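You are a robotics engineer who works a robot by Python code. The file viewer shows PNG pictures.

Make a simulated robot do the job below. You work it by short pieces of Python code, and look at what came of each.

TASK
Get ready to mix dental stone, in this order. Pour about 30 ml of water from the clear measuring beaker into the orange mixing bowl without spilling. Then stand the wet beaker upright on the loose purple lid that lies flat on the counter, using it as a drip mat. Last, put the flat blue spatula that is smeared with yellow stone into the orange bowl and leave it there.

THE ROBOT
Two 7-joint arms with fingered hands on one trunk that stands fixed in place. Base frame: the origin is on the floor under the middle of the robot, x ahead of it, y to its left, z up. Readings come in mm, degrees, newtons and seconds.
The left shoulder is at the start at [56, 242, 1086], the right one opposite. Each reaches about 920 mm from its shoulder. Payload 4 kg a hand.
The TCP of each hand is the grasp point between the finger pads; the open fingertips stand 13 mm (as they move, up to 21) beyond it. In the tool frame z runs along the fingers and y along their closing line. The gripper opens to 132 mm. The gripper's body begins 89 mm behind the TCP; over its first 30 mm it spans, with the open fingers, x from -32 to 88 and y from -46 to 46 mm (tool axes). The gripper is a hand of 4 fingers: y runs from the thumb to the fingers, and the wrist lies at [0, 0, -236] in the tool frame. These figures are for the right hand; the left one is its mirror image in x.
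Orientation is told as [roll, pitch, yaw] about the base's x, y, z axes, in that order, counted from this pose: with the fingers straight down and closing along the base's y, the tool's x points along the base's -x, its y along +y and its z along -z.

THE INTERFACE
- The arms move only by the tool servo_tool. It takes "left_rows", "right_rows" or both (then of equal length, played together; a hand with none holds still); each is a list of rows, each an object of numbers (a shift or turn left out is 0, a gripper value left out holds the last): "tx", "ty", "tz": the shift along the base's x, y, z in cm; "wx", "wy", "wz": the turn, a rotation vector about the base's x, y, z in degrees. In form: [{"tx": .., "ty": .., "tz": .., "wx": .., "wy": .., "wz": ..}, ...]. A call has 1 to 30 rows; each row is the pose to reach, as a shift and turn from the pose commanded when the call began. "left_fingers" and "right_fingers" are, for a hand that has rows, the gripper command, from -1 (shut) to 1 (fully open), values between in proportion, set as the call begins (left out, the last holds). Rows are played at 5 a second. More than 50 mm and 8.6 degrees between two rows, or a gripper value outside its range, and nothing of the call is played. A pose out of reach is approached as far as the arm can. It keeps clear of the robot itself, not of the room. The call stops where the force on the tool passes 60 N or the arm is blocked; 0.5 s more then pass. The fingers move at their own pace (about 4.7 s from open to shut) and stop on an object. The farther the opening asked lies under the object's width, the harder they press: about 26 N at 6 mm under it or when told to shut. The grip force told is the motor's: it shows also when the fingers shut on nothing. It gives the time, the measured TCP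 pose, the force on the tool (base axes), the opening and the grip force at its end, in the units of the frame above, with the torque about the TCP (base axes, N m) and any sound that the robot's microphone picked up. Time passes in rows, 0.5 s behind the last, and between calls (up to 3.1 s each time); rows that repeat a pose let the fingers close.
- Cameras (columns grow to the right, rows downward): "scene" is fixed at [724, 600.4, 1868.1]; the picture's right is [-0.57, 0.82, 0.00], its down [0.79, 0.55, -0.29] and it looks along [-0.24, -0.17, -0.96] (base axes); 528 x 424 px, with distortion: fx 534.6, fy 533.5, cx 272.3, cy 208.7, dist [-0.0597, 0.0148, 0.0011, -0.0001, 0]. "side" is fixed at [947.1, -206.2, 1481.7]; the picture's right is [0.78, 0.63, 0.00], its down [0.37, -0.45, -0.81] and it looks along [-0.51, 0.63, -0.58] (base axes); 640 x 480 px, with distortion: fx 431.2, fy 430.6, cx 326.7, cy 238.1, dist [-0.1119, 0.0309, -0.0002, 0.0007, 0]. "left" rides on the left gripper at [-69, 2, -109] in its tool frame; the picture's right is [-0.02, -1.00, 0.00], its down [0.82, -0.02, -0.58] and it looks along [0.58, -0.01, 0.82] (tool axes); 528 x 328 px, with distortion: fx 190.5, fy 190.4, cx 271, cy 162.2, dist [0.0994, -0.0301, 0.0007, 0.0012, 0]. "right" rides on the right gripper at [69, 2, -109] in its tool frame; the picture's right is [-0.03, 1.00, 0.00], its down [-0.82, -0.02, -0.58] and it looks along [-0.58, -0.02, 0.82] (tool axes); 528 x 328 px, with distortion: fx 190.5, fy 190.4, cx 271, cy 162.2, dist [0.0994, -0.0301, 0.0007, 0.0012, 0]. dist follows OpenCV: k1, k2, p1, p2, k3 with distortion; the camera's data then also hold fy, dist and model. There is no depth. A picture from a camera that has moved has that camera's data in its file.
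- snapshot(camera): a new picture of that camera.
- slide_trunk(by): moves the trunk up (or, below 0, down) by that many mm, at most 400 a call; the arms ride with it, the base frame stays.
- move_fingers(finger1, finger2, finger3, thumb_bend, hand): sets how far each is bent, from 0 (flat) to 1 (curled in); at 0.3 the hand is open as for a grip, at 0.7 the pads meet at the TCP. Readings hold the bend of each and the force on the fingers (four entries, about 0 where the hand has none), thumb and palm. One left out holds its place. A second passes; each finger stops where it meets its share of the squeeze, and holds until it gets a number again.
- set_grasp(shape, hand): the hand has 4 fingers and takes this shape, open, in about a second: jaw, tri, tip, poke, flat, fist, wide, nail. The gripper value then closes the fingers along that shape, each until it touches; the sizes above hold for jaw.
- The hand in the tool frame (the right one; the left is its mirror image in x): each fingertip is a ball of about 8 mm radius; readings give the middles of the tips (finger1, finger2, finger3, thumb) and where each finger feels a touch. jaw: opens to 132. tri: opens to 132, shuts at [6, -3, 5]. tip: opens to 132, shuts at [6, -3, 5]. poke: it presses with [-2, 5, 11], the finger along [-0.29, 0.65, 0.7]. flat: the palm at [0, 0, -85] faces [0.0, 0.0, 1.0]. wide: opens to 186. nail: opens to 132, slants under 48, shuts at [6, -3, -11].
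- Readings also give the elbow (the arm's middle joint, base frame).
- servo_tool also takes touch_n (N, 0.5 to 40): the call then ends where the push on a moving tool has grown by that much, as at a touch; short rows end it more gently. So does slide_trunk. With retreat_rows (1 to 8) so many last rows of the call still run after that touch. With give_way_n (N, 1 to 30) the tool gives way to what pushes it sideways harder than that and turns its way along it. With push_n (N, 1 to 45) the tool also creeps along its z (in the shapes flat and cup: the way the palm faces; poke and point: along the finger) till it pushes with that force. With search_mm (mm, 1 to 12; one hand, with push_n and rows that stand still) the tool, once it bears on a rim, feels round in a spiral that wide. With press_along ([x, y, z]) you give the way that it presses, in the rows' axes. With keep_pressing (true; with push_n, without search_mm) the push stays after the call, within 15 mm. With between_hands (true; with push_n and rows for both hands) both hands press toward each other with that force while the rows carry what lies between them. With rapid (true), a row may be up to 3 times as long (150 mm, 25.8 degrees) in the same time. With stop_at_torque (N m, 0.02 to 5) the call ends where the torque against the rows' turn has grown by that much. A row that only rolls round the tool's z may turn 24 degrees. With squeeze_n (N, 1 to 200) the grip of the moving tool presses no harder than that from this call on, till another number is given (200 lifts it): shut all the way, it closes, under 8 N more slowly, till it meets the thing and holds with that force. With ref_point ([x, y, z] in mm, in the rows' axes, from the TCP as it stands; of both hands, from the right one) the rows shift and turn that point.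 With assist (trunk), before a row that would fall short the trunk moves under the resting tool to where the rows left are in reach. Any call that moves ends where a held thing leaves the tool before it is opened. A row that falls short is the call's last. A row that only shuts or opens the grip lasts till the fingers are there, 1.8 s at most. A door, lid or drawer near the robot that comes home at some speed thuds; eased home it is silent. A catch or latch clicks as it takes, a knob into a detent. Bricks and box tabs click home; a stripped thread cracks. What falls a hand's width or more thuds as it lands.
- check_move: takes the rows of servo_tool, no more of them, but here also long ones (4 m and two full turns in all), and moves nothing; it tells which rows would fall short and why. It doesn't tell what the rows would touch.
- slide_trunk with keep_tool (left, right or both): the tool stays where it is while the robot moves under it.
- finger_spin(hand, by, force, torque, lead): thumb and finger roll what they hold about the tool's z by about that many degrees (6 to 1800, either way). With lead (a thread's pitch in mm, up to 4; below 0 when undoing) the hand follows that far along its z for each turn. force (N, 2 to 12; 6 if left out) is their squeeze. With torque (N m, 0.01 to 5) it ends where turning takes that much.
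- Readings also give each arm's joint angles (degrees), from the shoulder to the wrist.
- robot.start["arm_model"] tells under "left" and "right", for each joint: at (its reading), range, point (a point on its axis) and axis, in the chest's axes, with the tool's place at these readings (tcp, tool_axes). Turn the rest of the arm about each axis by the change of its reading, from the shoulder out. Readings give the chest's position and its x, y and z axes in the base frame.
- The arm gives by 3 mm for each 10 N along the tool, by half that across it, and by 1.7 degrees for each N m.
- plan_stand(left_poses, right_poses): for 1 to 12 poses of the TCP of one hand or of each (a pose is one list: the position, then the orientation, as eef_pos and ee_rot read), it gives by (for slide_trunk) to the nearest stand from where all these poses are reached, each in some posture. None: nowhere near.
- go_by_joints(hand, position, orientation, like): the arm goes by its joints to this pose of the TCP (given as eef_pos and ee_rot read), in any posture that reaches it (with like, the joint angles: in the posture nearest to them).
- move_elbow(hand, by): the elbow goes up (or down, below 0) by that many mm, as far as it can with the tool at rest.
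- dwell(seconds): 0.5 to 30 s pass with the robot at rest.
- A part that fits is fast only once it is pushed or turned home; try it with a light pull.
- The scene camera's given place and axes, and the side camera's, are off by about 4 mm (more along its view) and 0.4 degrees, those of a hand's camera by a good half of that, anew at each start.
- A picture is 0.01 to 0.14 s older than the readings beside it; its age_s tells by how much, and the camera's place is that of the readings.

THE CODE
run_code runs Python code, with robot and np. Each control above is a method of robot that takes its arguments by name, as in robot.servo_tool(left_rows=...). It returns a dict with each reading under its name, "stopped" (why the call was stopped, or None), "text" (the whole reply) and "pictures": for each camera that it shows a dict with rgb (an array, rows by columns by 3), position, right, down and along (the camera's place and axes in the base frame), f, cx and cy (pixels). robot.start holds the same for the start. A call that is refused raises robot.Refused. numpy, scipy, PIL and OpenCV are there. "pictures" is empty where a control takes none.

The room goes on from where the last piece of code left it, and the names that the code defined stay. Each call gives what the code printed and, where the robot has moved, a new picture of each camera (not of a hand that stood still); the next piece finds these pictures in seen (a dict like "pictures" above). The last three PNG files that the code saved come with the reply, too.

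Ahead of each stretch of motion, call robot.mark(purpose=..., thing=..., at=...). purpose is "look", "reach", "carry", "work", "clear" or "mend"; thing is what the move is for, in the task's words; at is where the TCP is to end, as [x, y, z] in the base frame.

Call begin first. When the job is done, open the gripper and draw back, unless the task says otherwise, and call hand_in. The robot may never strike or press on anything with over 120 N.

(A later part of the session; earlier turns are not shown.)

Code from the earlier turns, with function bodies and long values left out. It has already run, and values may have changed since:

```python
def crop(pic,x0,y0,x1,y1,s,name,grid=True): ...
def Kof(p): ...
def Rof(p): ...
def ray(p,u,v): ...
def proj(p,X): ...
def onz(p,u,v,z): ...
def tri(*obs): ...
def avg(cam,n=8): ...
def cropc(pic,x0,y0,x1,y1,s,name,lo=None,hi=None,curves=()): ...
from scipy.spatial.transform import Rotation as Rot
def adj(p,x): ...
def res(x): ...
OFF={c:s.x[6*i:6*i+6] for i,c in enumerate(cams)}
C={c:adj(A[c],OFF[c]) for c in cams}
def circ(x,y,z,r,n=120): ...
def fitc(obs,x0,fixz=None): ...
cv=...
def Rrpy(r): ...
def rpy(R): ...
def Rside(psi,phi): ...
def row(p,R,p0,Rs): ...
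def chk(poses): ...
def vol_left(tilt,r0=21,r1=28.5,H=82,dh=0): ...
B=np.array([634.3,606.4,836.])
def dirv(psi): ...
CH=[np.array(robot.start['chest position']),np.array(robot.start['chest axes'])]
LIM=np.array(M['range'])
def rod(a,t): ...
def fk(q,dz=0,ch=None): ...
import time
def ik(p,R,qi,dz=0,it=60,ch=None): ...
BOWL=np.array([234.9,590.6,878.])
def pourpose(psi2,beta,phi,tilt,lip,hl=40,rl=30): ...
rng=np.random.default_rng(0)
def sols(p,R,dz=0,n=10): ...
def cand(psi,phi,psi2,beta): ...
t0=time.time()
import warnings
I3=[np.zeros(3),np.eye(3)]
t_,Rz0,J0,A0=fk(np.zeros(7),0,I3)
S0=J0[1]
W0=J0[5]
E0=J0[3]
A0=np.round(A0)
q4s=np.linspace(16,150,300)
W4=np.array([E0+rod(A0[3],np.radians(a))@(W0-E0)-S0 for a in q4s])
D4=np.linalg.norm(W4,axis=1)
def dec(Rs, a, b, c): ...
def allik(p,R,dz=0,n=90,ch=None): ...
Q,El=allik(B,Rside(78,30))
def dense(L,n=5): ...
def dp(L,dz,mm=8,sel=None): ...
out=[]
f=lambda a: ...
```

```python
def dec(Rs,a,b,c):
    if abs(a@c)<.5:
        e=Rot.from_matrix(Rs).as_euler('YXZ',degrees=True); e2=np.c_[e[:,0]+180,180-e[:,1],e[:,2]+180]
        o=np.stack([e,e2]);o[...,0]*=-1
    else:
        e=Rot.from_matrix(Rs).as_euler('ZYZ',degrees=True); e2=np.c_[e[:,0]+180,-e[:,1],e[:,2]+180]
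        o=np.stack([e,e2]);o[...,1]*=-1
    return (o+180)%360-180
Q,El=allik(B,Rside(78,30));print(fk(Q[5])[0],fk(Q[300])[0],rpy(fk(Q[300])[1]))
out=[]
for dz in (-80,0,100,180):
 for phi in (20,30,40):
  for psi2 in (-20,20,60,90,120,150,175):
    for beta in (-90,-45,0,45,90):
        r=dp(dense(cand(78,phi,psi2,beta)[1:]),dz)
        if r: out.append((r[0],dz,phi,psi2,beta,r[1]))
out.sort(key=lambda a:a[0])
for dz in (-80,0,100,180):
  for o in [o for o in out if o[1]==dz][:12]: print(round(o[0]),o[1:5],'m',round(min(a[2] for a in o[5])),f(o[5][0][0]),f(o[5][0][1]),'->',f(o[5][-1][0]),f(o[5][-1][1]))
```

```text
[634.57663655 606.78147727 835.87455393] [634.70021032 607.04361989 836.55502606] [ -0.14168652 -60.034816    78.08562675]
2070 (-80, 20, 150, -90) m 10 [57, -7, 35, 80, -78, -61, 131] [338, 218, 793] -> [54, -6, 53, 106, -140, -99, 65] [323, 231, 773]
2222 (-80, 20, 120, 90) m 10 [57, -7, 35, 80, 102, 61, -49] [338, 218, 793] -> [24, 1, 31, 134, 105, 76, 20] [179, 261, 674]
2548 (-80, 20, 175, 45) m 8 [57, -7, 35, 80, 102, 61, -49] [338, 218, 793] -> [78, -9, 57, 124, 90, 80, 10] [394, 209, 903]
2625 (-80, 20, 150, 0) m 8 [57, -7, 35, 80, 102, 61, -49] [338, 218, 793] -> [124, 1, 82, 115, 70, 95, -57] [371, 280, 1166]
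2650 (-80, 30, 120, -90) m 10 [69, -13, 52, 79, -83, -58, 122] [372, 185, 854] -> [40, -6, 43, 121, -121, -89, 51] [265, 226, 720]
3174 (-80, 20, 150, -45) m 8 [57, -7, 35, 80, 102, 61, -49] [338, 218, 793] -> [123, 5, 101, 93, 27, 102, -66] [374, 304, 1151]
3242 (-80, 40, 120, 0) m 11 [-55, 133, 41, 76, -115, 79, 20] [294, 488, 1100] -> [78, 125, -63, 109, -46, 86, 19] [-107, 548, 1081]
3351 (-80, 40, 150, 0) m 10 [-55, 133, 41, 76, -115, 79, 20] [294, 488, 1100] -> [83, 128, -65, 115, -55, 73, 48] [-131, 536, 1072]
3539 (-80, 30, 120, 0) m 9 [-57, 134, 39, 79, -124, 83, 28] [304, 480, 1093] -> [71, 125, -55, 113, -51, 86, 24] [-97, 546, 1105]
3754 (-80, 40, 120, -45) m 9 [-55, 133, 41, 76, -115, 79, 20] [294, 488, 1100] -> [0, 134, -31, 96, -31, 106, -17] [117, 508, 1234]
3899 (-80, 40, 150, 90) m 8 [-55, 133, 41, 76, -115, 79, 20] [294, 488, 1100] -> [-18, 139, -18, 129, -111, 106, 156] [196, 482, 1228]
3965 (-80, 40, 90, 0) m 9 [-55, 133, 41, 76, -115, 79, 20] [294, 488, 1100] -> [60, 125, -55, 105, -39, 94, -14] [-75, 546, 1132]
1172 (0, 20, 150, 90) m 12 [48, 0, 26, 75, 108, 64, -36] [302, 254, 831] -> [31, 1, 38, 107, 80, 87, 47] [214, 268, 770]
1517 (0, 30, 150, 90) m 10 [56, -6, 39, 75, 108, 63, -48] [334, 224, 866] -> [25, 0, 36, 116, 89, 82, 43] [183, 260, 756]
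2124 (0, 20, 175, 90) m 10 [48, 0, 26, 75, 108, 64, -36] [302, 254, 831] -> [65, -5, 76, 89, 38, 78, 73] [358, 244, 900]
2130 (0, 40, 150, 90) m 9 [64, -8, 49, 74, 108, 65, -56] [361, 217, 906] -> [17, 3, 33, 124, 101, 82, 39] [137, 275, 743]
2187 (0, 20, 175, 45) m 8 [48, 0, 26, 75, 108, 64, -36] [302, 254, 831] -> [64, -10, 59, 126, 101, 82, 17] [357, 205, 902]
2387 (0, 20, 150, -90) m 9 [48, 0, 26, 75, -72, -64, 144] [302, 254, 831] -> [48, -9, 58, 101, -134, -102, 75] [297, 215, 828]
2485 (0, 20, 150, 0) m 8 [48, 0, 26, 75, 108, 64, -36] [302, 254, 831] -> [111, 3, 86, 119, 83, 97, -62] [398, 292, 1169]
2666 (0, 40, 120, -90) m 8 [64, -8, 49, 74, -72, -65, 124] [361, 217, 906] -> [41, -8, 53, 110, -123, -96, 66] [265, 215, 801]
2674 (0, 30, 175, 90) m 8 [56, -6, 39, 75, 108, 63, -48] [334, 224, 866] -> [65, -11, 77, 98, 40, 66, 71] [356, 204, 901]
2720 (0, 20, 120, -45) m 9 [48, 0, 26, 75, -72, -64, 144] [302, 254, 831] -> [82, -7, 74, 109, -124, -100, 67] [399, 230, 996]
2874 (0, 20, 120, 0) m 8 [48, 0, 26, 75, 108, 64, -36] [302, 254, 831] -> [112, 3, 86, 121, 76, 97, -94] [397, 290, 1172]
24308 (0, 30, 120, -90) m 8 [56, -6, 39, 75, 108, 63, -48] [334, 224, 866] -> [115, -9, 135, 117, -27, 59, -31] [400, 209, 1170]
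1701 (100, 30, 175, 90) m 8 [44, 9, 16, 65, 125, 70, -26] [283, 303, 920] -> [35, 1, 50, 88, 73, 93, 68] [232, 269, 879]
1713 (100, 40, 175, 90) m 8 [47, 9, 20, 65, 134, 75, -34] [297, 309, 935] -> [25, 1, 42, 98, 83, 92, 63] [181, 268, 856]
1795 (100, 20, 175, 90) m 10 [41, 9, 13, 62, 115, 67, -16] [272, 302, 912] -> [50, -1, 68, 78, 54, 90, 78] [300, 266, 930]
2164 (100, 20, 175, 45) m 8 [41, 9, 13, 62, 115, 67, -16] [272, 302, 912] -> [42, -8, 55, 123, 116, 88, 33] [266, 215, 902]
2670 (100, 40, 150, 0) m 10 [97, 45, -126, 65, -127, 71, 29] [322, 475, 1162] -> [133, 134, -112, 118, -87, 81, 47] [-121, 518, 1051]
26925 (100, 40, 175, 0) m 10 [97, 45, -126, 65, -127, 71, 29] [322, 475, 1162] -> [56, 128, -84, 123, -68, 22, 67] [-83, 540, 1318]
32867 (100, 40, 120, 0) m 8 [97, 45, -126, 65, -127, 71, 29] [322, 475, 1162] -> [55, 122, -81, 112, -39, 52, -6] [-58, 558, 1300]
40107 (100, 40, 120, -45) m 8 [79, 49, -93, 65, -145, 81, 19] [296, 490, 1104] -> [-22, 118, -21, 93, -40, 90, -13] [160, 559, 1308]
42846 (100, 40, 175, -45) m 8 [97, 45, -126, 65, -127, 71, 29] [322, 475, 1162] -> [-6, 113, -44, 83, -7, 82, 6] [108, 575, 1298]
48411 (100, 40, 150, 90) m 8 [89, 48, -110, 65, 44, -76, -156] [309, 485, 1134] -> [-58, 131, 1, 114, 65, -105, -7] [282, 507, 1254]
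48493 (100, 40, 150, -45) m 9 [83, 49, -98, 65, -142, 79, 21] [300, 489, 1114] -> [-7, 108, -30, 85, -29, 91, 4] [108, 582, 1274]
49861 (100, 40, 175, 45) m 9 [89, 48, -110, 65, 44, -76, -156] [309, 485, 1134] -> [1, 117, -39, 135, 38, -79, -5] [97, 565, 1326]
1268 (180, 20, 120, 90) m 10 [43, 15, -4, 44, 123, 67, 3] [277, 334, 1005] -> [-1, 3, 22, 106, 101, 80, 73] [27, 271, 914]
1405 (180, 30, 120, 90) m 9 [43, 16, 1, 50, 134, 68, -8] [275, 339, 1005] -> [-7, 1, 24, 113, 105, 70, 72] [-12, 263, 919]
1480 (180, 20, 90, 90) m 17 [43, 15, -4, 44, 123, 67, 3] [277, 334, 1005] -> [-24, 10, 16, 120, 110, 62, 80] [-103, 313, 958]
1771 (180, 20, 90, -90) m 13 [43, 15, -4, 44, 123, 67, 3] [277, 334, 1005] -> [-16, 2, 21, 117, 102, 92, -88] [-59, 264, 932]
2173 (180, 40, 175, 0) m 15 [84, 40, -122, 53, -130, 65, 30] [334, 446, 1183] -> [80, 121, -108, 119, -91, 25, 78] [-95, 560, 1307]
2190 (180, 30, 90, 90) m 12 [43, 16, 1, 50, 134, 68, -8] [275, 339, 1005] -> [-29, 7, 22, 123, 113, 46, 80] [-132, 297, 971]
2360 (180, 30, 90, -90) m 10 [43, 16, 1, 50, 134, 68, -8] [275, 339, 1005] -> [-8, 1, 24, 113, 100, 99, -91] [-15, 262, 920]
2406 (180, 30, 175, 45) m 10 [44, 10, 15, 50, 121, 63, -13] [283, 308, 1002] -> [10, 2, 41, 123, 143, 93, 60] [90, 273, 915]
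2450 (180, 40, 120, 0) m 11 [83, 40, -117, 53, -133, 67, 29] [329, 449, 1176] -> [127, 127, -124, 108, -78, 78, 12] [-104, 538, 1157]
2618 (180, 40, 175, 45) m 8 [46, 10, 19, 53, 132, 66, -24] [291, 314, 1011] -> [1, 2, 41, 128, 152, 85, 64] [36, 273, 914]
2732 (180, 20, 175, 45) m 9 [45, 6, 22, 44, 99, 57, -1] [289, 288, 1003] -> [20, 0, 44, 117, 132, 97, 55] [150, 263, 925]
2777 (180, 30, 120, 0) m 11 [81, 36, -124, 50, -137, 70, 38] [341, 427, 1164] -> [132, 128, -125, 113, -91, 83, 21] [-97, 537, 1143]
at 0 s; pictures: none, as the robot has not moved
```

```python
for nm,uv,z in(('handle end',(220,239),799),('step',(266.3,246.3),799),('tip',(312.8,255.3),793),('w1',(240,238.3),799),('w2',(238.8,246),799)): print(nm,onz(C['scene'],*uv,z).round(1))
print(tri((C['scene'],220,239),(C['side'],355.8,306.3)),tri((C['scene'],266.3,246.3),(C['left'],291,13.7)),tri((C['scene'],312.8,255.3),(C['left'],249.5,36),(C['side'],370,256.3)))
def dp(L,dz,mm=5,sel=None,ch=None):
    cost=None;hist=[]
    for n_,(p,R) in enumerate(L):
        Q,El=allik(p,R,dz,ch=ch)
        if len(Q)==0: return None
        m=np.minimum(Q-LIM[:,0],LIM[:,1]-Q).min(1)
        ok=(m>mm)&((El[:,2]>900)|(El[:,0]+El[:,1]<560))&((El[:,1]>245)|(El[:,0]>200))
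        if cost is None and sel is not None: ok&=sel(Q)
        Q,El,m=Q[ok],El[ok],m[ok]
        if len(Q)==0: return None
        c=np.clip(25-m,0,None)**2*.5
        if cost is None: cost=c;hist.append((Q,El,m,None))
        else:
            D=((Q[:,None]-hist[-1][0][None])**2*[1,1,1,1,.5,.5,.3]).sum(2)+cost[None];b=D.argmin(1);cost=D.min(1)+c;hist.append((Q,El,m,b))
    i=cost.argmin();tot=cost[i];path=[]
    for Q,El,m,b in hist[::-1]:
        path.append((Q[i],El[i],m[i])); i=b[i] if b is not None else 0
    return tot,path[::-1]
CH2=[np.array([0,0,1090.]),np.eye(3)]
for ch in (CH,CH2):
 for dz in (110,150):
  print('--',ch[0],dz)
  for psi2 in (80,100,120,140):
    for beta in (-90,-60,0,90):
        r=dp(dense(cand(76,22,psi2,beta)[1:]),dz,ch=ch,sel=lambda Q:(Q[:,5]>0)&(Q[:,4]>0))
        if r and r[0]<5000: print(psi2,beta,round(r[0]),'m',round(min(a[2] for a in r[1])),f(r[1][0][0]),f(r[1][15][0]),f(r[1][-1][0]),f(r[1][-1][1]))
```

```text
handle end [571.4 364.4 799. ]
step [530.1 451.3 799. ]
tip [490.5 539.5 793. ]
w1 [546.9 397.3 799. ]
w2 [561.5 404.7 799. ]
(array([571.3, 364.4, 799.7]), [0.2, 0.2]) (array([531. , 451. , 802.8]), [0.9, 0.9]) (array([490.5, 539.2, 793.8]), [0.4, 0.8, 1.1])
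-- [ 3.7400e+01 -8.0000e-01  1.0881e+03] 110
100 -90 2492 m 7 [39, 13, 6, 63, 124, 69, -16] [-7, -1, 28, 137, 113, 99, -69] [-5, 1, 25, 123, 96, 100, -103] [5, 258, 846]
100 90 2009 m 12 [39, 15, 3, 63, 127, 71, -15] [-4, 7, 23, 132, 128, 86, 1] [-15, 5, 22, 129, 115, 66, 62] [-58, 283, 863]
120 -60 3163 m 5 [40, 9, 13, 63, 118, 65, -19] [30, -16, 45, 127, 92, 100, -76] [52, -11, 66, 106, 71, 104, -109] [308, 204, 949]
120 0 3244 m 8 [40, 11, 10, 63, 121, 67, -17] [41, -14, 49, 131, 110, 106, -60] [99, 6, 98, 121, 92, 96, -96] [405, 306, 1197]
120 90 1165 m 10 [39, 15, 3, 63, 127, 71, -15] [10, 6, 26, 119, 114, 94, 4] [0, 2, 25, 118, 104, 78, 60] [33, 269, 844]
140 -90 2610 m 9 [40, 9, 13, 63, 118, 65, -19] [30, -11, 46, 111, 77, 105, -61] [36, -11, 56, 96, 61, 104, -94] [234, 200, 892]
140 -60 3003 m 7 [40, 9, 13, 63, 118, 65, -19] [45, -14, 55, 113, 79, 105, -62] [74, -5, 89, 93, 55, 101, -87] [381, 241, 1055]
140 0 2835 m 7 [40, 9, 13, 63, 118, 65, -19] [53, -13, 57, 118, 97, 103, -43] [99, 6, 98, 120, 97, 96, -76] [405, 307, 1197]
140 90 1159 m 14 [40, 11, 10, 63, 121, 67, -17] [25, 3, 36, 105, 98, 96, 8] [15, 0, 32, 105, 91, 86, 62] [122, 260, 848]
-- [ 3.7400e+01 -8.0000e-01  1.0881e+03] 150
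80 -90 2752 m 6 [40, 15, 2, 56, 125, 68, -8] [-27, 2, 29, 138, 130, 82, -58] [-22, 4, 22, 125, 107, 87, -91] [-93, 277, 917]
80 90 2810 m 8 [40, 15, 2, 56, 125, 68, -8] [-22, 7, 24, 136, 140, 65, 5] [-31, 6, 23, 128, 116, 45, 75] [-142, 290, 946]
100 -90 2045 m 12 [40, 15, 2, 56, 125, 68, -8] [-10, -1, 27, 131, 114, 97, -60] [-6, 1, 24, 117, 97, 101, -96] [-5, 258, 888]
100 90 1340 m 17 [40, 15, 2, 56, 125, 68, -8] [-7, 7, 22, 127, 127, 82, 8] [-17, 5, 20, 123, 111, 65, 70] [-65, 282, 906]
120 90 1082 m 12 [40, 15, 2, 56, 125, 68, -8] [7, 5, 25, 115, 115, 93, 11] [-2, 2, 23, 112, 102, 78, 67] [23, 268, 884]
140 -90 2888 m 7 [40, 9, 12, 56, 116, 62, -11] [31, -15, 52, 107, 77, 100, -53] [36, -11, 60, 90, 63, 104, -87] [233, 198, 932]
140 -60 3051 m 7 [40, 11, 9, 56, 119, 64, -10] [41, -14, 55, 110, 84, 106, -56] [73, -5, 93, 89, 57, 99, -82] [377, 244, 1086]
140 0 2861 m 9 [40, 11, 9, 56, 119, 64, -10] [46, -12, 55, 116, 104, 105, -37] [93, 6, 102, 119, 104, 96, -76] [403, 306, 1200]
140 90 1647 m 9 [40, 11, 9, 56, 119, 64, -10] [22, 2, 36, 101, 100, 96, 15] [13, 0, 32, 99, 92, 87, 69] [112, 261, 887]
-- [   0.    0. 1090.] 110
80 90 3064 m 7 [40, 14, 1, 49, 124, 67, -9] [-20, 7, 24, 137, 142, 71, -4] [-31, 6, 24, 131, 125, 46, 61] [-138, 290, 887]
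100 -90 2177 m 11 [40, 14, 1, 49, 124, 67, -9] [-9, -1, 27, 131, 109, 98, -69] [-7, 1, 24, 117, 93, 100, -103] [5, 258, 847]
100 90 1378 m 17 [40, 14, 1, 49, 124, 67, -9] [-6, 7, 21, 126, 125, 85, 1] [-17, 5, 21, 124, 113, 66, 60] [-56, 282, 857]
120 0 3399 m 7 [40, 10, 12, 49, 114, 63, -12] [36, -15, 49, 125, 107, 104, -56] [89, 2, 98, 117, 95, 98, -89] [371, 287, 1189]
120 90 1161 m 11 [40, 14, 1, 49, 124, 67, -9] [7, 5, 25, 113, 111, 93, 5] [-3, 2, 23, 112, 101, 78, 61] [32, 268, 848]
140 -90 2750 m 8 [40, 10, 12, 49, 114, 63, -12] [28, -13, 49, 104, 73, 103, -56] [34, -11, 60, 88, 57, 104, -89] [230, 200, 919]
140 -60 3105 m 7 [40, 10, 12, 49, 114, 63, -12] [40, -14, 55, 106, 77, 106, -57] [72, -4, 94, 85, 51, 102, -79] [355, 249, 1088]
140 0 2818 m 8 [40, 10, 12, 49, 114, 63, -12] [46, -12, 55, 111, 97, 104, -37] [89, 2, 98, 116, 100, 97, -69] [371, 288, 1188]
140 90 1356 m 9 [40, 11, 8, 49, 118, 64, -11] [21, 2, 35, 98, 95, 96, 11] [12, 0, 31, 98, 88, 86, 64] [117, 261, 861]
-- [   0.    0. 1090.] 150
80 -90 2202 m 9 [42, 14, -1, 38, 121, 64, 0] [-27, 3, 27, 135, 127, 83, -61] [-23, 4, 21, 121, 105, 87, -93] [-93, 277, 906]
80 90 2206 m 12 [42, 14, -1, 38, 121, 64, 0] [-23, 7, 22, 132, 138, 66, 3] [-32, 6, 22, 125, 117, 45, 71] [-142, 291, 929]
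100 -90 2073 m 13 [42, 14, -1, 38, 121, 64, 0] [-12, -1, 25, 126, 111, 97, -61] [-8, 1, 23, 111, 95, 101, -96] [-5, 258, 888]
100 90 1218 m 20 [42, 14, -1, 38, 121, 64, 0] [-10, 10, 18, 121, 126, 85, 10] [-19, 8, 17, 118, 111, 68, 70] [-69, 300, 902]
120 90 1180 m 13 [42, 14, -1, 38, 121, 64, 0] [4, 5, 24, 108, 112, 92, 12] [-4, 2, 23, 106, 100, 78, 68] [23, 269, 887]
140 -90 3201 m 6 [42, 10, 11, 38, 111, 60, -2] [30, -16, 56, 100, 72, 98, -48] [34, -11, 63, 83, 58, 104, -82] [229, 201, 958]
140 -60 3178 m 7 [42, 10, 11, 38, 111, 60, -2] [37, -14, 56, 103, 82, 106, -51] [70, -3, 98, 82, 53, 100, -74] [351, 255, 1116]
140 0 2908 m 9 [42, 12, 7, 38, 114, 61, -2] [42, -12, 56, 109, 102, 103, -32] [83, 2, 101, 115, 106, 97, -68] [368, 287, 1193]
140 90 1638 m 5 [42, 13, 3, 38, 118, 62, -1] [19, 2, 35, 93, 97, 96, 18] [10, 1, 31, 92, 89, 87, 71] [109, 263, 899]
at 0 s; pictures: none, as the robot has not moved
```

```python
PSI,PHI=78,20
Rg=Rside(PSI,PHI)
PRE=B-dirv(PSI)*135+[0,0,85]
robot.mark(purpose='reach',thing='clear measuring beaker',at=B.tolist())
r=robot.slide_trunk(by=140,keep_tool='left'); print(r['text'])
CH=[np.array(r['chest position']),np.array(r['chest axes'])]
qn=np.array(r['left_joint angles'])
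Q,El=allik(PRE,Rg); m=np.minimum(Q-LIM[:,0],LIM[:,1]-Q).min(1)
for q,e,mm in zip(Q,El,m):
    if mm>10 and q[5]>0 and q[4]>0: print(f(q),f(e),round(mm))
```

```text
t: 2.8
left_eef_pos: [446.5, 489.2, 1211.6]
left_ee_rot: [0.0, 0.2, 0.1]
left_ft_force: [0.9, 0.2, -0.6]
left_wrist_torque: [0.0, 0.02, -0.01]
left_width: 132.0
left_gripper_force: 0.1
left_shape: jaw
left_bend: [0.3, 0.3, 0.3, 0.3]
left_finger forces: [0.1, 0.0, 0.1, 0.1, 0.0, 0.0]
left_fingertips: [[-17.5, 73.8, 5.4], [18.7, 74.7, 4.2], [18.7, -74.2, 5.0], [-18.5, -74.1, 5.1]]
left_joint angles: [157.9, 62.1, -142.8, 88.5, -64.7, 99.5, -74.6]
left_elbow: [128.4, 546.0, 1382.2]
right_eef_pos: [465.2, 80.6, 1303.5]
right_ee_rot: [0.0, 0.1, 0.1]
right_ft_force: [-0.5, -0.9, -0.4]
right_wrist_torque: [-0.01, 0.0, 0.02]
right_width: 131.8
right_gripper_force: 0.0
right_shape: jaw
right_bend: [0.3, 0.3, 0.3, 0.3]
right_finger forces: [0.1, 0.0, 0.0, 0.0, 0.1, 0.0]
right_fingertips: [[18.5, 73.5, 5.0], [-17.9, 74.4, 5.0], [-18.7, -74.1, 5.1], [17.0, -73.9, 4.6]]
right_joint angles: [119.6, -4.6, -73.3, 58.3, 107.3, -115.3, -19.3]
right_elbow: [340.6, -183.2, 1394.9]
trunk travel left (down, up): [-454.0, 301.0]
chest position: [13.3, -1.6, 1227.4]
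chest axes: [[0.9989, 0.0003, -0.0463], [-0.0003, 1.0, 0.0], [0.0463, 0.0001, 0.9989]]
[33, 2, 1, 76, 114, 84, -20] [238, 251, 939] 25
[33, 4, -3, 76, 117, 86, -19] [238, 264, 940] 27
[33, 6, -6, 76, 120, 88, -18] [238, 277, 941] 27
[34, 9, -9, 76, 123, 91, -16] [239, 289, 944] 24
[34, 11, -12, 76, 126, 93, -15] [240, 302, 947] 22
[35, 13, -16, 76, 130, 95, -13] [241, 314, 951] 20
[35, 16, -19, 76, 133, 97, -12] [243, 326, 955] 18
[36, 18, -23, 76, 136, 98, -10] [245, 337, 961] 17
[37, 20, -26, 76, 139, 100, -8] [247, 348, 967] 15
[39, 22, -30, 76, 143, 102, -6] [250, 359, 974] 13
[40, 24, -34, 76, 146, 103, -4] [253, 369, 981] 12
[41, 26, -38, 76, 150, 104, -1] [256, 378, 989] 11
[36, -12, 20, 76, 96, 69, -24] [246, 176, 952] 11
[35, -10, 17, 76, 99, 72, -24] [244, 188, 948] 13
[34, -8, 14, 76, 102, 74, -23] [242, 200, 945] 15
[34, -5, 10, 76, 105, 77, -23] [241, 213, 942] 18
[33, -3, 7, 76, 108, 79, -22] [240, 225, 940] 20
[33, -1, 4, 76, 111, 81, -21] [239, 238, 939] 22
at 3 s; pictures: scene, right, side
```

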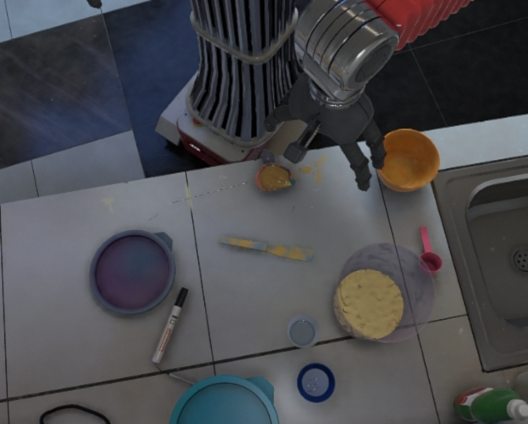

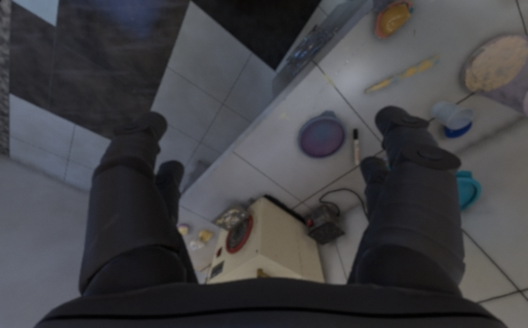

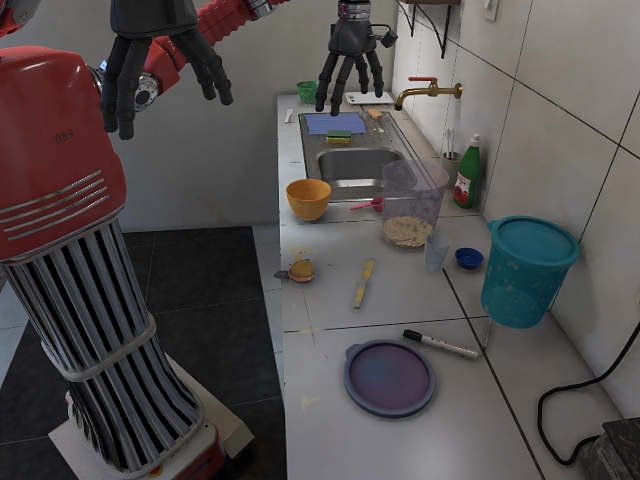

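```python
def preview(p,R,like):
    Q,El=allik(p,R); q=Q[np.abs(Q-like).sum(1).argmin()]; print('goal',f(q))
    a=fk(qn)[0]
    for s in np.linspace(0,1,11):
        t,Rr,J,_=fk(qn+(q-qn)*s); u=(p-a)/np.linalg.norm(p-a); k=np.clip((t-a)@u,0,np.linalg.norm(p-a))
        print(f(t),'dev',round(np.linalg.norm(t-a-k*u)),'wrist',f(J[5]),'elb',f(J[3]))
    return q
preview(PRE,Rg,np.array([33,6,-6,76,120,88,-18]))
preview(np.array([585,450,990.]),Rside(65,20),np.array([33,6,-6,86,120,78,-18]))
preview(np.array([590,440,960.]),Rside(60,25),np.array([40,15,-10,86,150,78,-48]))
for psi2,beta in((105,90),(60,90),(20,90),(0,-90),(30,-90),(0,90),(100,0),(140,0)):
    print(psi2,beta,chk(cand(78,25,psi2,beta))['text'].split('\n')[0][10:150])
```

```text
goal [33, 6, -6, 76, 120, 88, -18]
[446, 487, 1213] dev 0 wrist [446, 487, 1449] elb [130, 545, 1383]
[456, 356, 1226] dev 132 wrist [483, 423, 1452] elb [177, 523, 1388]
[439, 231, 1254] dev 259 wrist [515, 356, 1439] elb [227, 498, 1376]
[405, 135, 1304] dev 366 wrist [540, 293, 1416] elb [273, 471, 1349]
[378, 88, 1376] dev 437 wrist [558, 241, 1386] elb [313, 443, 1307]
[382, 100, 1450] dev 458 wrist [570, 203, 1351] elb [340, 415, 1253]
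[432, 167, 1492] dev 425 wrist [581, 183, 1310] elb [353, 387, 1190]
[515, 268, 1465] dev 341 wrist [590, 181, 1259] elb [350, 359, 1123]
[599, 373, 1348] dev 234 wrist [596, 196, 1192] elb [329, 331, 1056]
[640, 449, 1153] dev 145 wrist [589, 223, 1106] elb [292, 304, 994]
[607, 475, 921] dev 0 wrist [560, 257, 1002] elb [238, 277, 941]
goal [26, 7, -5, 100, 126, 87, -37]
[446, 487, 1213] dev 0 wrist [446, 487, 1449] elb [130, 545, 1383]
[446, 346, 1217] dev 140 wrist [482, 411, 1441] elb [179, 523, 1386]
[414, 216, 1236] dev 274 wrist [509, 333, 1418] elb [230, 498, 1371]
[364, 121, 1284] dev 382 wrist [524, 261, 1388] elb [277, 472, 1340]
[326, 79, 1357] dev 449 wrist [528, 202, 1355] elb [315, 444, 1293]
[326, 96, 1434] dev 465 wrist [525, 160, 1324] elb [341, 416, 1234]
[376, 162, 1479] dev 426 wrist [521, 140, 1294] elb [349, 388, 1167]
[462, 255, 1458] dev 338 wrist [520, 141, 1260] elb [340, 360, 1097]
[550, 348, 1357] dev 226 wrist [520, 162, 1214] elb [311, 333, 1029]
[599, 417, 1189] dev 130 wrist [514, 200, 1151] elb [265, 306, 968]
[585, 450, 990] dev 0 wrist [491, 249, 1071] elb [202, 279, 919]
goal [25, 13, -10, 101, 138, 90, -34]
[446, 487, 1213] dev 0 wrist [446, 487, 1449] elb [130, 545, 1383]
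[441, 346, 1213] dev 140 wrist [482, 416, 1435] elb [178, 525, 1383]
[407, 221, 1236] dev 270 wrist [510, 345, 1409] elb [226, 504, 1366]
[361, 133, 1288] dev 372 wrist [526, 279, 1374] elb [271, 481, 1334]
[332, 99, 1363] dev 431 wrist [531, 224, 1338] elb [307, 457, 1288]
[344, 122, 1435] dev 440 wrist [530, 184, 1303] elb [330, 433, 1230]
[403, 190, 1469] dev 395 wrist [526, 162, 1269] elb [338, 409, 1164]
[492, 279, 1435] dev 308 wrist [522, 160, 1233] elb [328, 385, 1096]
[574, 363, 1322] dev 209 wrist [518, 176, 1188] elb [300, 362, 1029]
[613, 420, 1151] dev 123 wrist [508, 209, 1131] elb [254, 339, 969]
[590, 440, 960] dev 0 wrist [483, 255, 1060] elb [193, 316, 921]
105 90 would fall short: row 6, 7 (row 6: joint 3, 6 at its end (1 is at the shoulder); short by 3.0 mm and 11.0 degrees; another posture of the ar
60 90 would fall short: row 5, 6, 7 (row 5: joint 3, 5 at its end (1 is at the shoulder); short by 122.0 mm and 21.0 degrees; another posture of t
20 90 would fall short: row 4, 5, 6, 7 (row 4: joint 3, 5 at its end (1 is at the shoulder); short by 31.0 mm and 5.0 degrees; another posture of 
0 -90 would fall short: row 4, 5, 6, 7 (row 4: joint 3, 5 at its end (1 is at the shoulder); short by 38.0 mm and 9.0 degrees; another posture of 
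30 -90 would fall short: row 5, 6, 7 (row 5: joint 3, 5 at its end (1 is at the shoulder); short by 257.0 mm and 34.0 degrees; another posture of t
0 90 would fall short: row 4, 5, 6, 7 (row 4: joint 3, 5 at its end (1 is at the shoulder); short by 58.0 mm and 13.0 degrees; another posture of
100 0 is in reach
140 0 is in reach
at 3 s; pictures: scene, side
```

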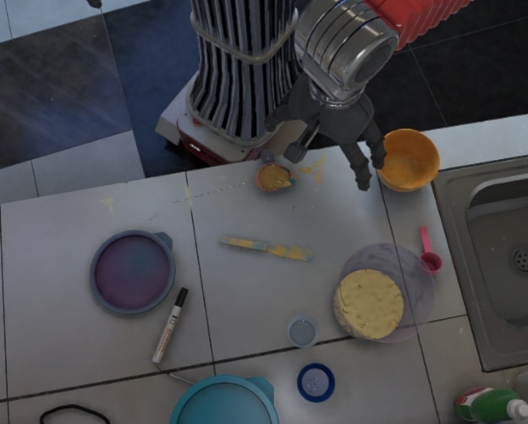

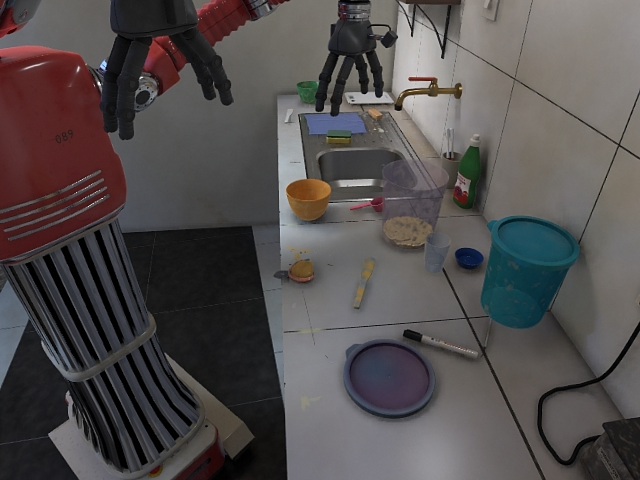

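```python
LID=np.array([727,257,797.])
t0=time.time()
for phi in (20,27,33):
  for psi2 in (90,105,120,135,150):
    for beta in (-20,0,25):
        L=cand(78,phi,psi2,beta); L=L+[L[-2],L[-3],L[-4],(LID+[0,0,110],Rside(45,phi)),(LID+[0,0,45],Rside(45,phi))]
        print(phi,psi2,beta,chk(L)['text'].split('\n')[0][10:140])
print(time.time()-t0)
```

```text
20 90 -20 is in reach
20 90 0 is in reach
20 90 25 would fall short: row 5, 6, 9 (row 5: joint 4 at its end (1 is at the shoulder); short by 11.0 mm and 1.0 degrees; another posture
20 105 -20 is in reach
20 105 0 is in reach
20 105 25 is in reach
20 120 -20 is in reach
20 120 0 is in reach
20 120 25 is in reach
20 135 -20 is in reach
20 135 0 is in reach
20 135 25 is in reach
20 150 -20 is in reach
20 150 0 is in reach
20 150 25 is in reach
27 90 -20 is in reach
27 90 0 is in reach
27 90 25 is in reach
27 105 -20 is in reach
27 105 0 is in reach
27 105 25 is in reach
27 120 -20 is in reach
27 120 0 is in reach
27 120 25 is in reach
27 135 -20 is in reach
27 135 0 is in reach
27 135 25 is in reach
27 150 -20 is in reach
27 150 0 is in reach
27 150 25 is in reach
33 90 -20 is in reach
33 90 0 is in reach
33 90 25 is in reach
33 105 -20 is in reach
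33 105 0 is in reach
33 105 25 is in reach
33 120 -20 is in reach
33 120 0 is in reach
33 120 25 is in reach
33 135 -20 is in reach
33 135 0 is in reach
33 135 25 is in reach
33 150 -20 is in reach
33 150 0 is in reach
33 150 25 is in reach
28.22343635559082
at 3 s; pictures: scene, side
```

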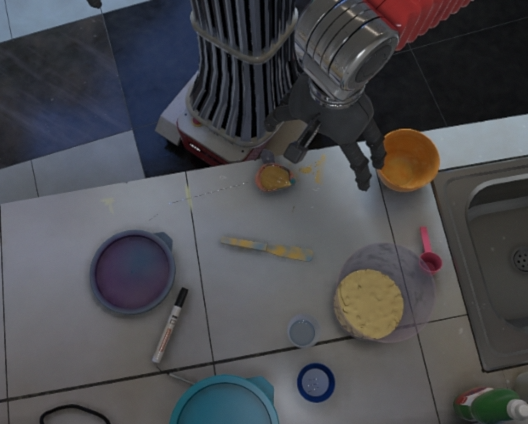

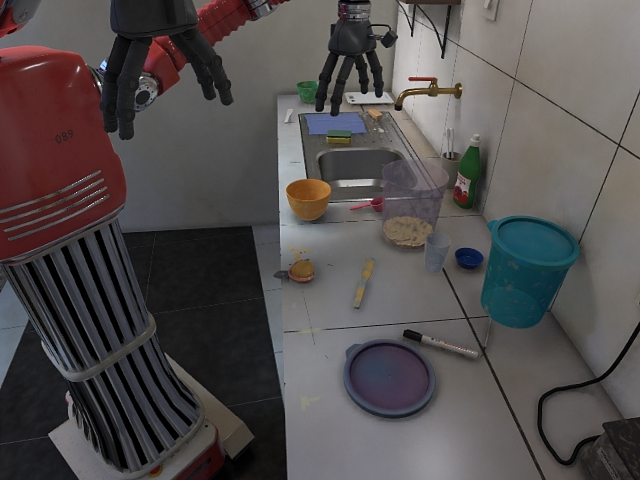

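```python
from scipy.interpolate import PchipInterpolator, CubicSpline
cmd=[np.array(r['left_eef_pos'],float),Rrpy(r['left_ee_rot'])]
def brief(r):
    for k in ('stopped','t','left_eef_pos','left_ee_rot','left_ft_force','left_wrist_torque','left_width','left_gripper_force','left_finger forces','left_fingertips','left_joint angles','left_elbow','chest position'): print(k,r.get(k))
    for l in r['text'].split('\n'):
        if not l.startswith(('left_e','left_f','left_w','left_g','left_j','left_s','left_b','right','t:','chest','trunk')): print('>>',l)
def path(L,n,ease=True):
    L=[tuple(cmd)]+list(L)
    Ps=np.array([p for p,_ in L]);W=np.array([Rot.from_matrix(R@cmd[1].T).as_rotvec() for _,R in L])
    d=np.r_[0,np.cumsum(np.hypot(np.linalg.norm(np.diff(Ps,axis=0),axis=1),np.linalg.norm(np.diff(W,axis=0),axis=1)*250)+1e-6)]
    sp=PchipInterpolator(d/d[-1],np.c_[Ps,W]); t=np.arange(1,n+1)/n
    if ease:
        g=np.linspace(0,1,400);v=np.sin(np.clip(np.minimum(g,1-g)/.3,0,1)*np.pi/2);c=np.cumsum(v);t=np.interp(t,g,c/c[-1])
    return [(x[:3],Rot.from_rotvec(x[3:]).as_matrix()@cmd[1]) for x in sp(t)]
def play(poses,**kw):
    global cmd,last
    last=robot.servo_tool(left_rows=[row(p,R,*cmd) for p,R in poses],**kw)
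    cmd=[np.array(poses[-1][0]),poses[-1][1]] if not last['stopped'] else [np.array(last['left_eef_pos'],float),Rrpy(last['left_ee_rot'])]
    brief(last); print('cmd',cmd[0].round(1),rpy(cmd[1]).round(1)); return last
PSI,PHI=78,24; Rg=Rside(PSI,PHI)
PRE=B-dirv(PSI)*115+[0,0,40]
pp=path([(np.array([560,470,1010.]),Rside(60,42)),(PRE,Rg)],20)
print(chk(pp)['text'])
robot.mark(purpose='reach',thing='clear measuring beaker',at=B.tolist())
play(pp,left_fingers=0.2);
```

```text
every row is in reach
left fingertips at the last pose, as now bent (base frame): [[540.0, 520.0, 892.0], [537.0, 506.0, 859.0], [681.0, 475.0, 859.0], [684.0, 489.0, 892.0]]
stopped None
t 7.8
left_eef_pos [608.9, 493.4, 877.9]
left_ee_rot [-0.1, -66.1, 78.2]
left_ft_force [0.6, 0.5, -0.7]
left_wrist_torque [0.03, 0.0, -0.01]
left_width 80.6
left_gripper_force 0.2
left_finger forces [0.1, 0.0, 0.0, 0.0, 0.1, 0.0]
left_fingertips [[-18.1, 47.1, 6.5], [17.7, 46.8, 5.7], [18.0, -46.5, 6.3], [-17.9, -46.9, 5.5]]
left_joint angles [87.1, 32.1, -127.3, 70.7, -136.1, 92.2, 45.5]
left_elbow [341.6, 411.2, 1177.2]
chest position [13.4, -1.6, 1227.4]
>> left joints allow a turn about the tool's z of: [220.0, -140.0]
cmd [610.4 493.9 876. ] [ -0. -66.  78.]
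at 8 s; pictures: scene, left, side
```

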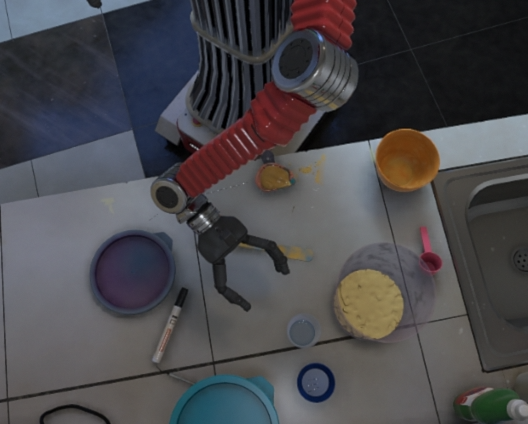

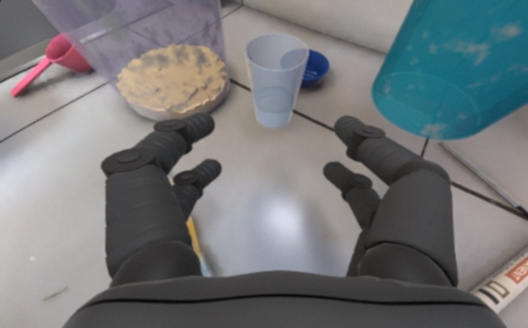

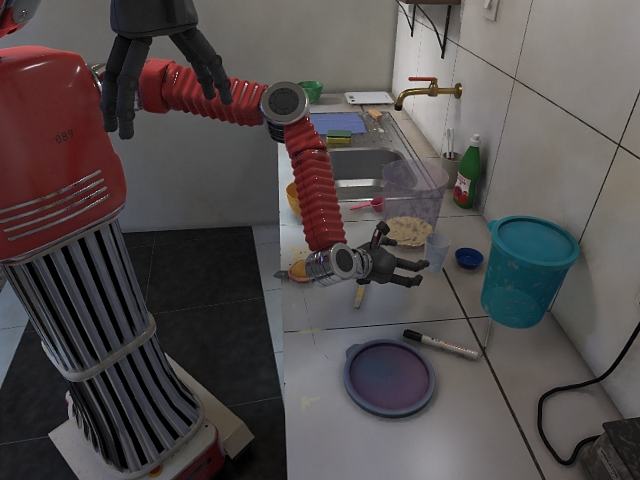

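```python
L1=avg('left',6)
cropc(L1,230,22,325,137,9,'a.png',60,200)
cropc(L1,230,22,325,137,9,'b.png',60,200,cv)
S1=adj(avg('scene',3),OFF['scene'])
cropc(S1,180,200,380,360,5,'c.png',0,180)
```

```text
at 8 s; pictures: a.png, b.png, c.png
```

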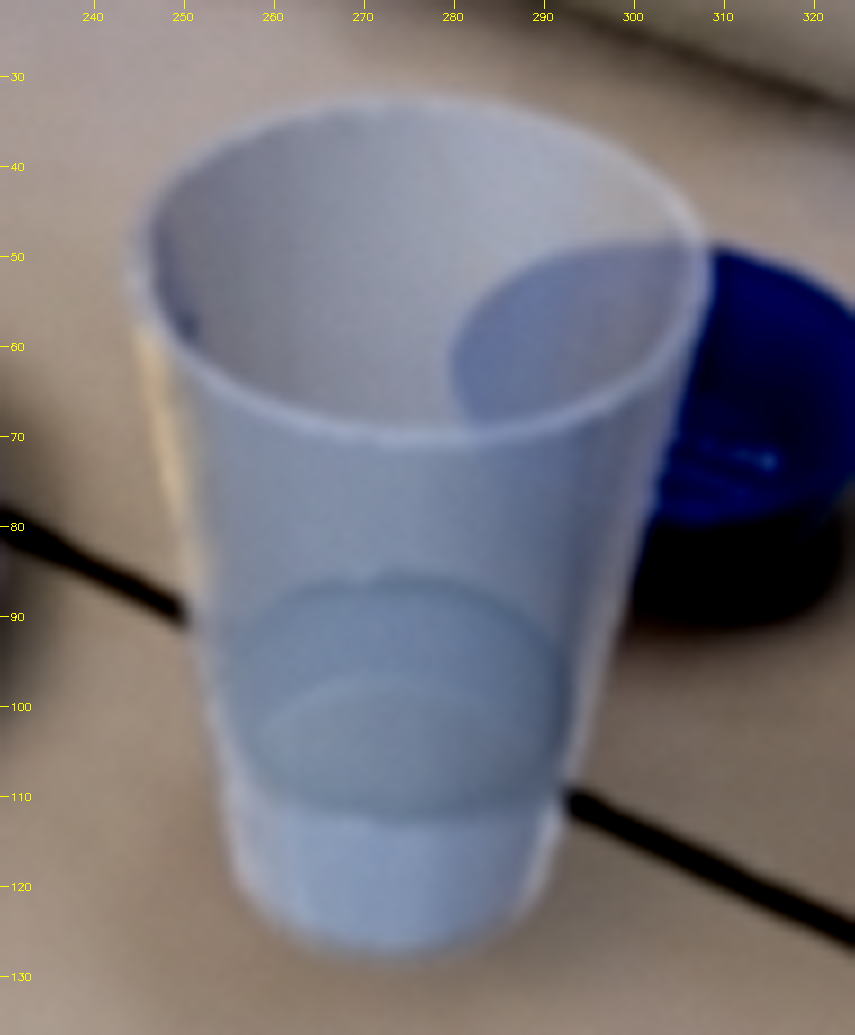

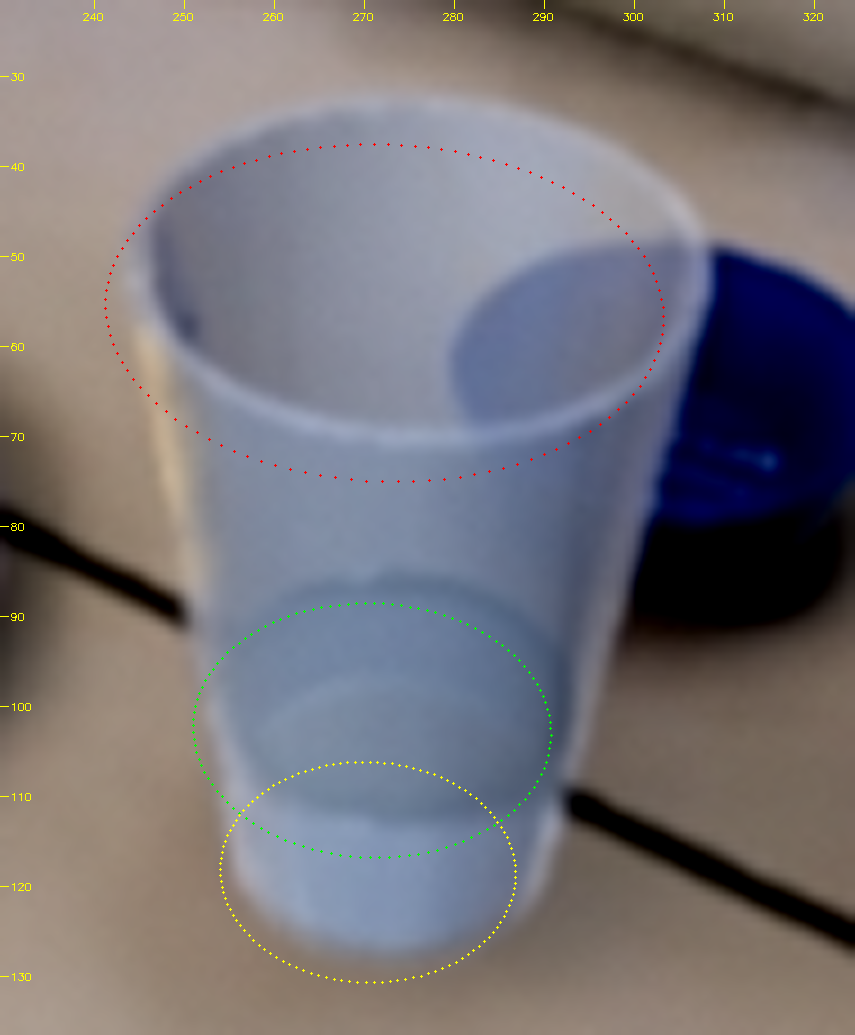

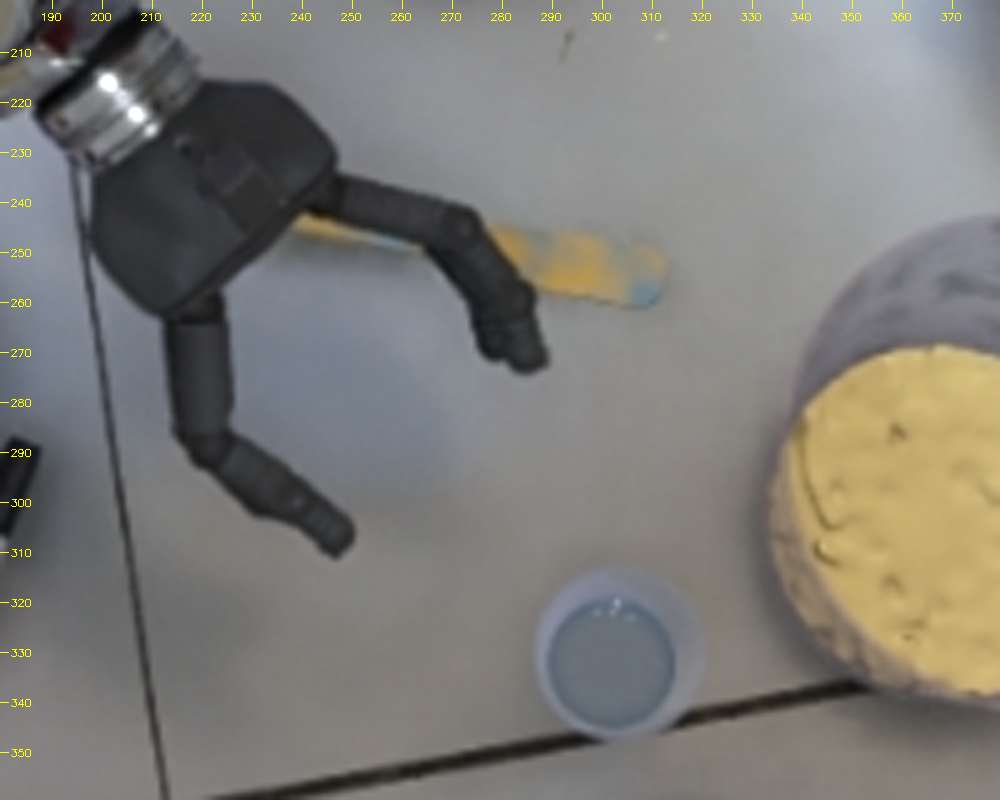

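```python
st1=dict(last)
pT=np.array(last['left_eef_pos']);RT=Rrpy(last['left_ee_rot'])
tips=np.array(last['left_fingertips'])@RT.T+pT
def ball(p,c,r=8):
    d=c-p['position'];d/=np.linalg.norm(d);a=np.cross(d,[0.3,0.2,1]);a/=np.linalg.norm(a);b=np.cross(d,a);t=np.linspace(0,6.283,40)
    return c+r*(np.outer(np.cos(t),a)+np.outer(np.sin(t),b))
cropc(L1,170,95,380,200,6,'a.png',0,200,[(ball(L1,t),(255,0,0)) for t in tips])
cropc(S1,225,245,305,320,12,'b.png',0,160,[(ball(S1,t),(255,0,0)) for t in tips])
cropc(L1,245,75,302,135,16,'c.png',110,175)
print(L1['position'],pT+RT@[-69,2,-109])
```

```text
[593.8 423.8 986. ] [592.094587   423.66744104 985.1424744 ]
at 8 s; pictures: a.png, b.png, c.png
```

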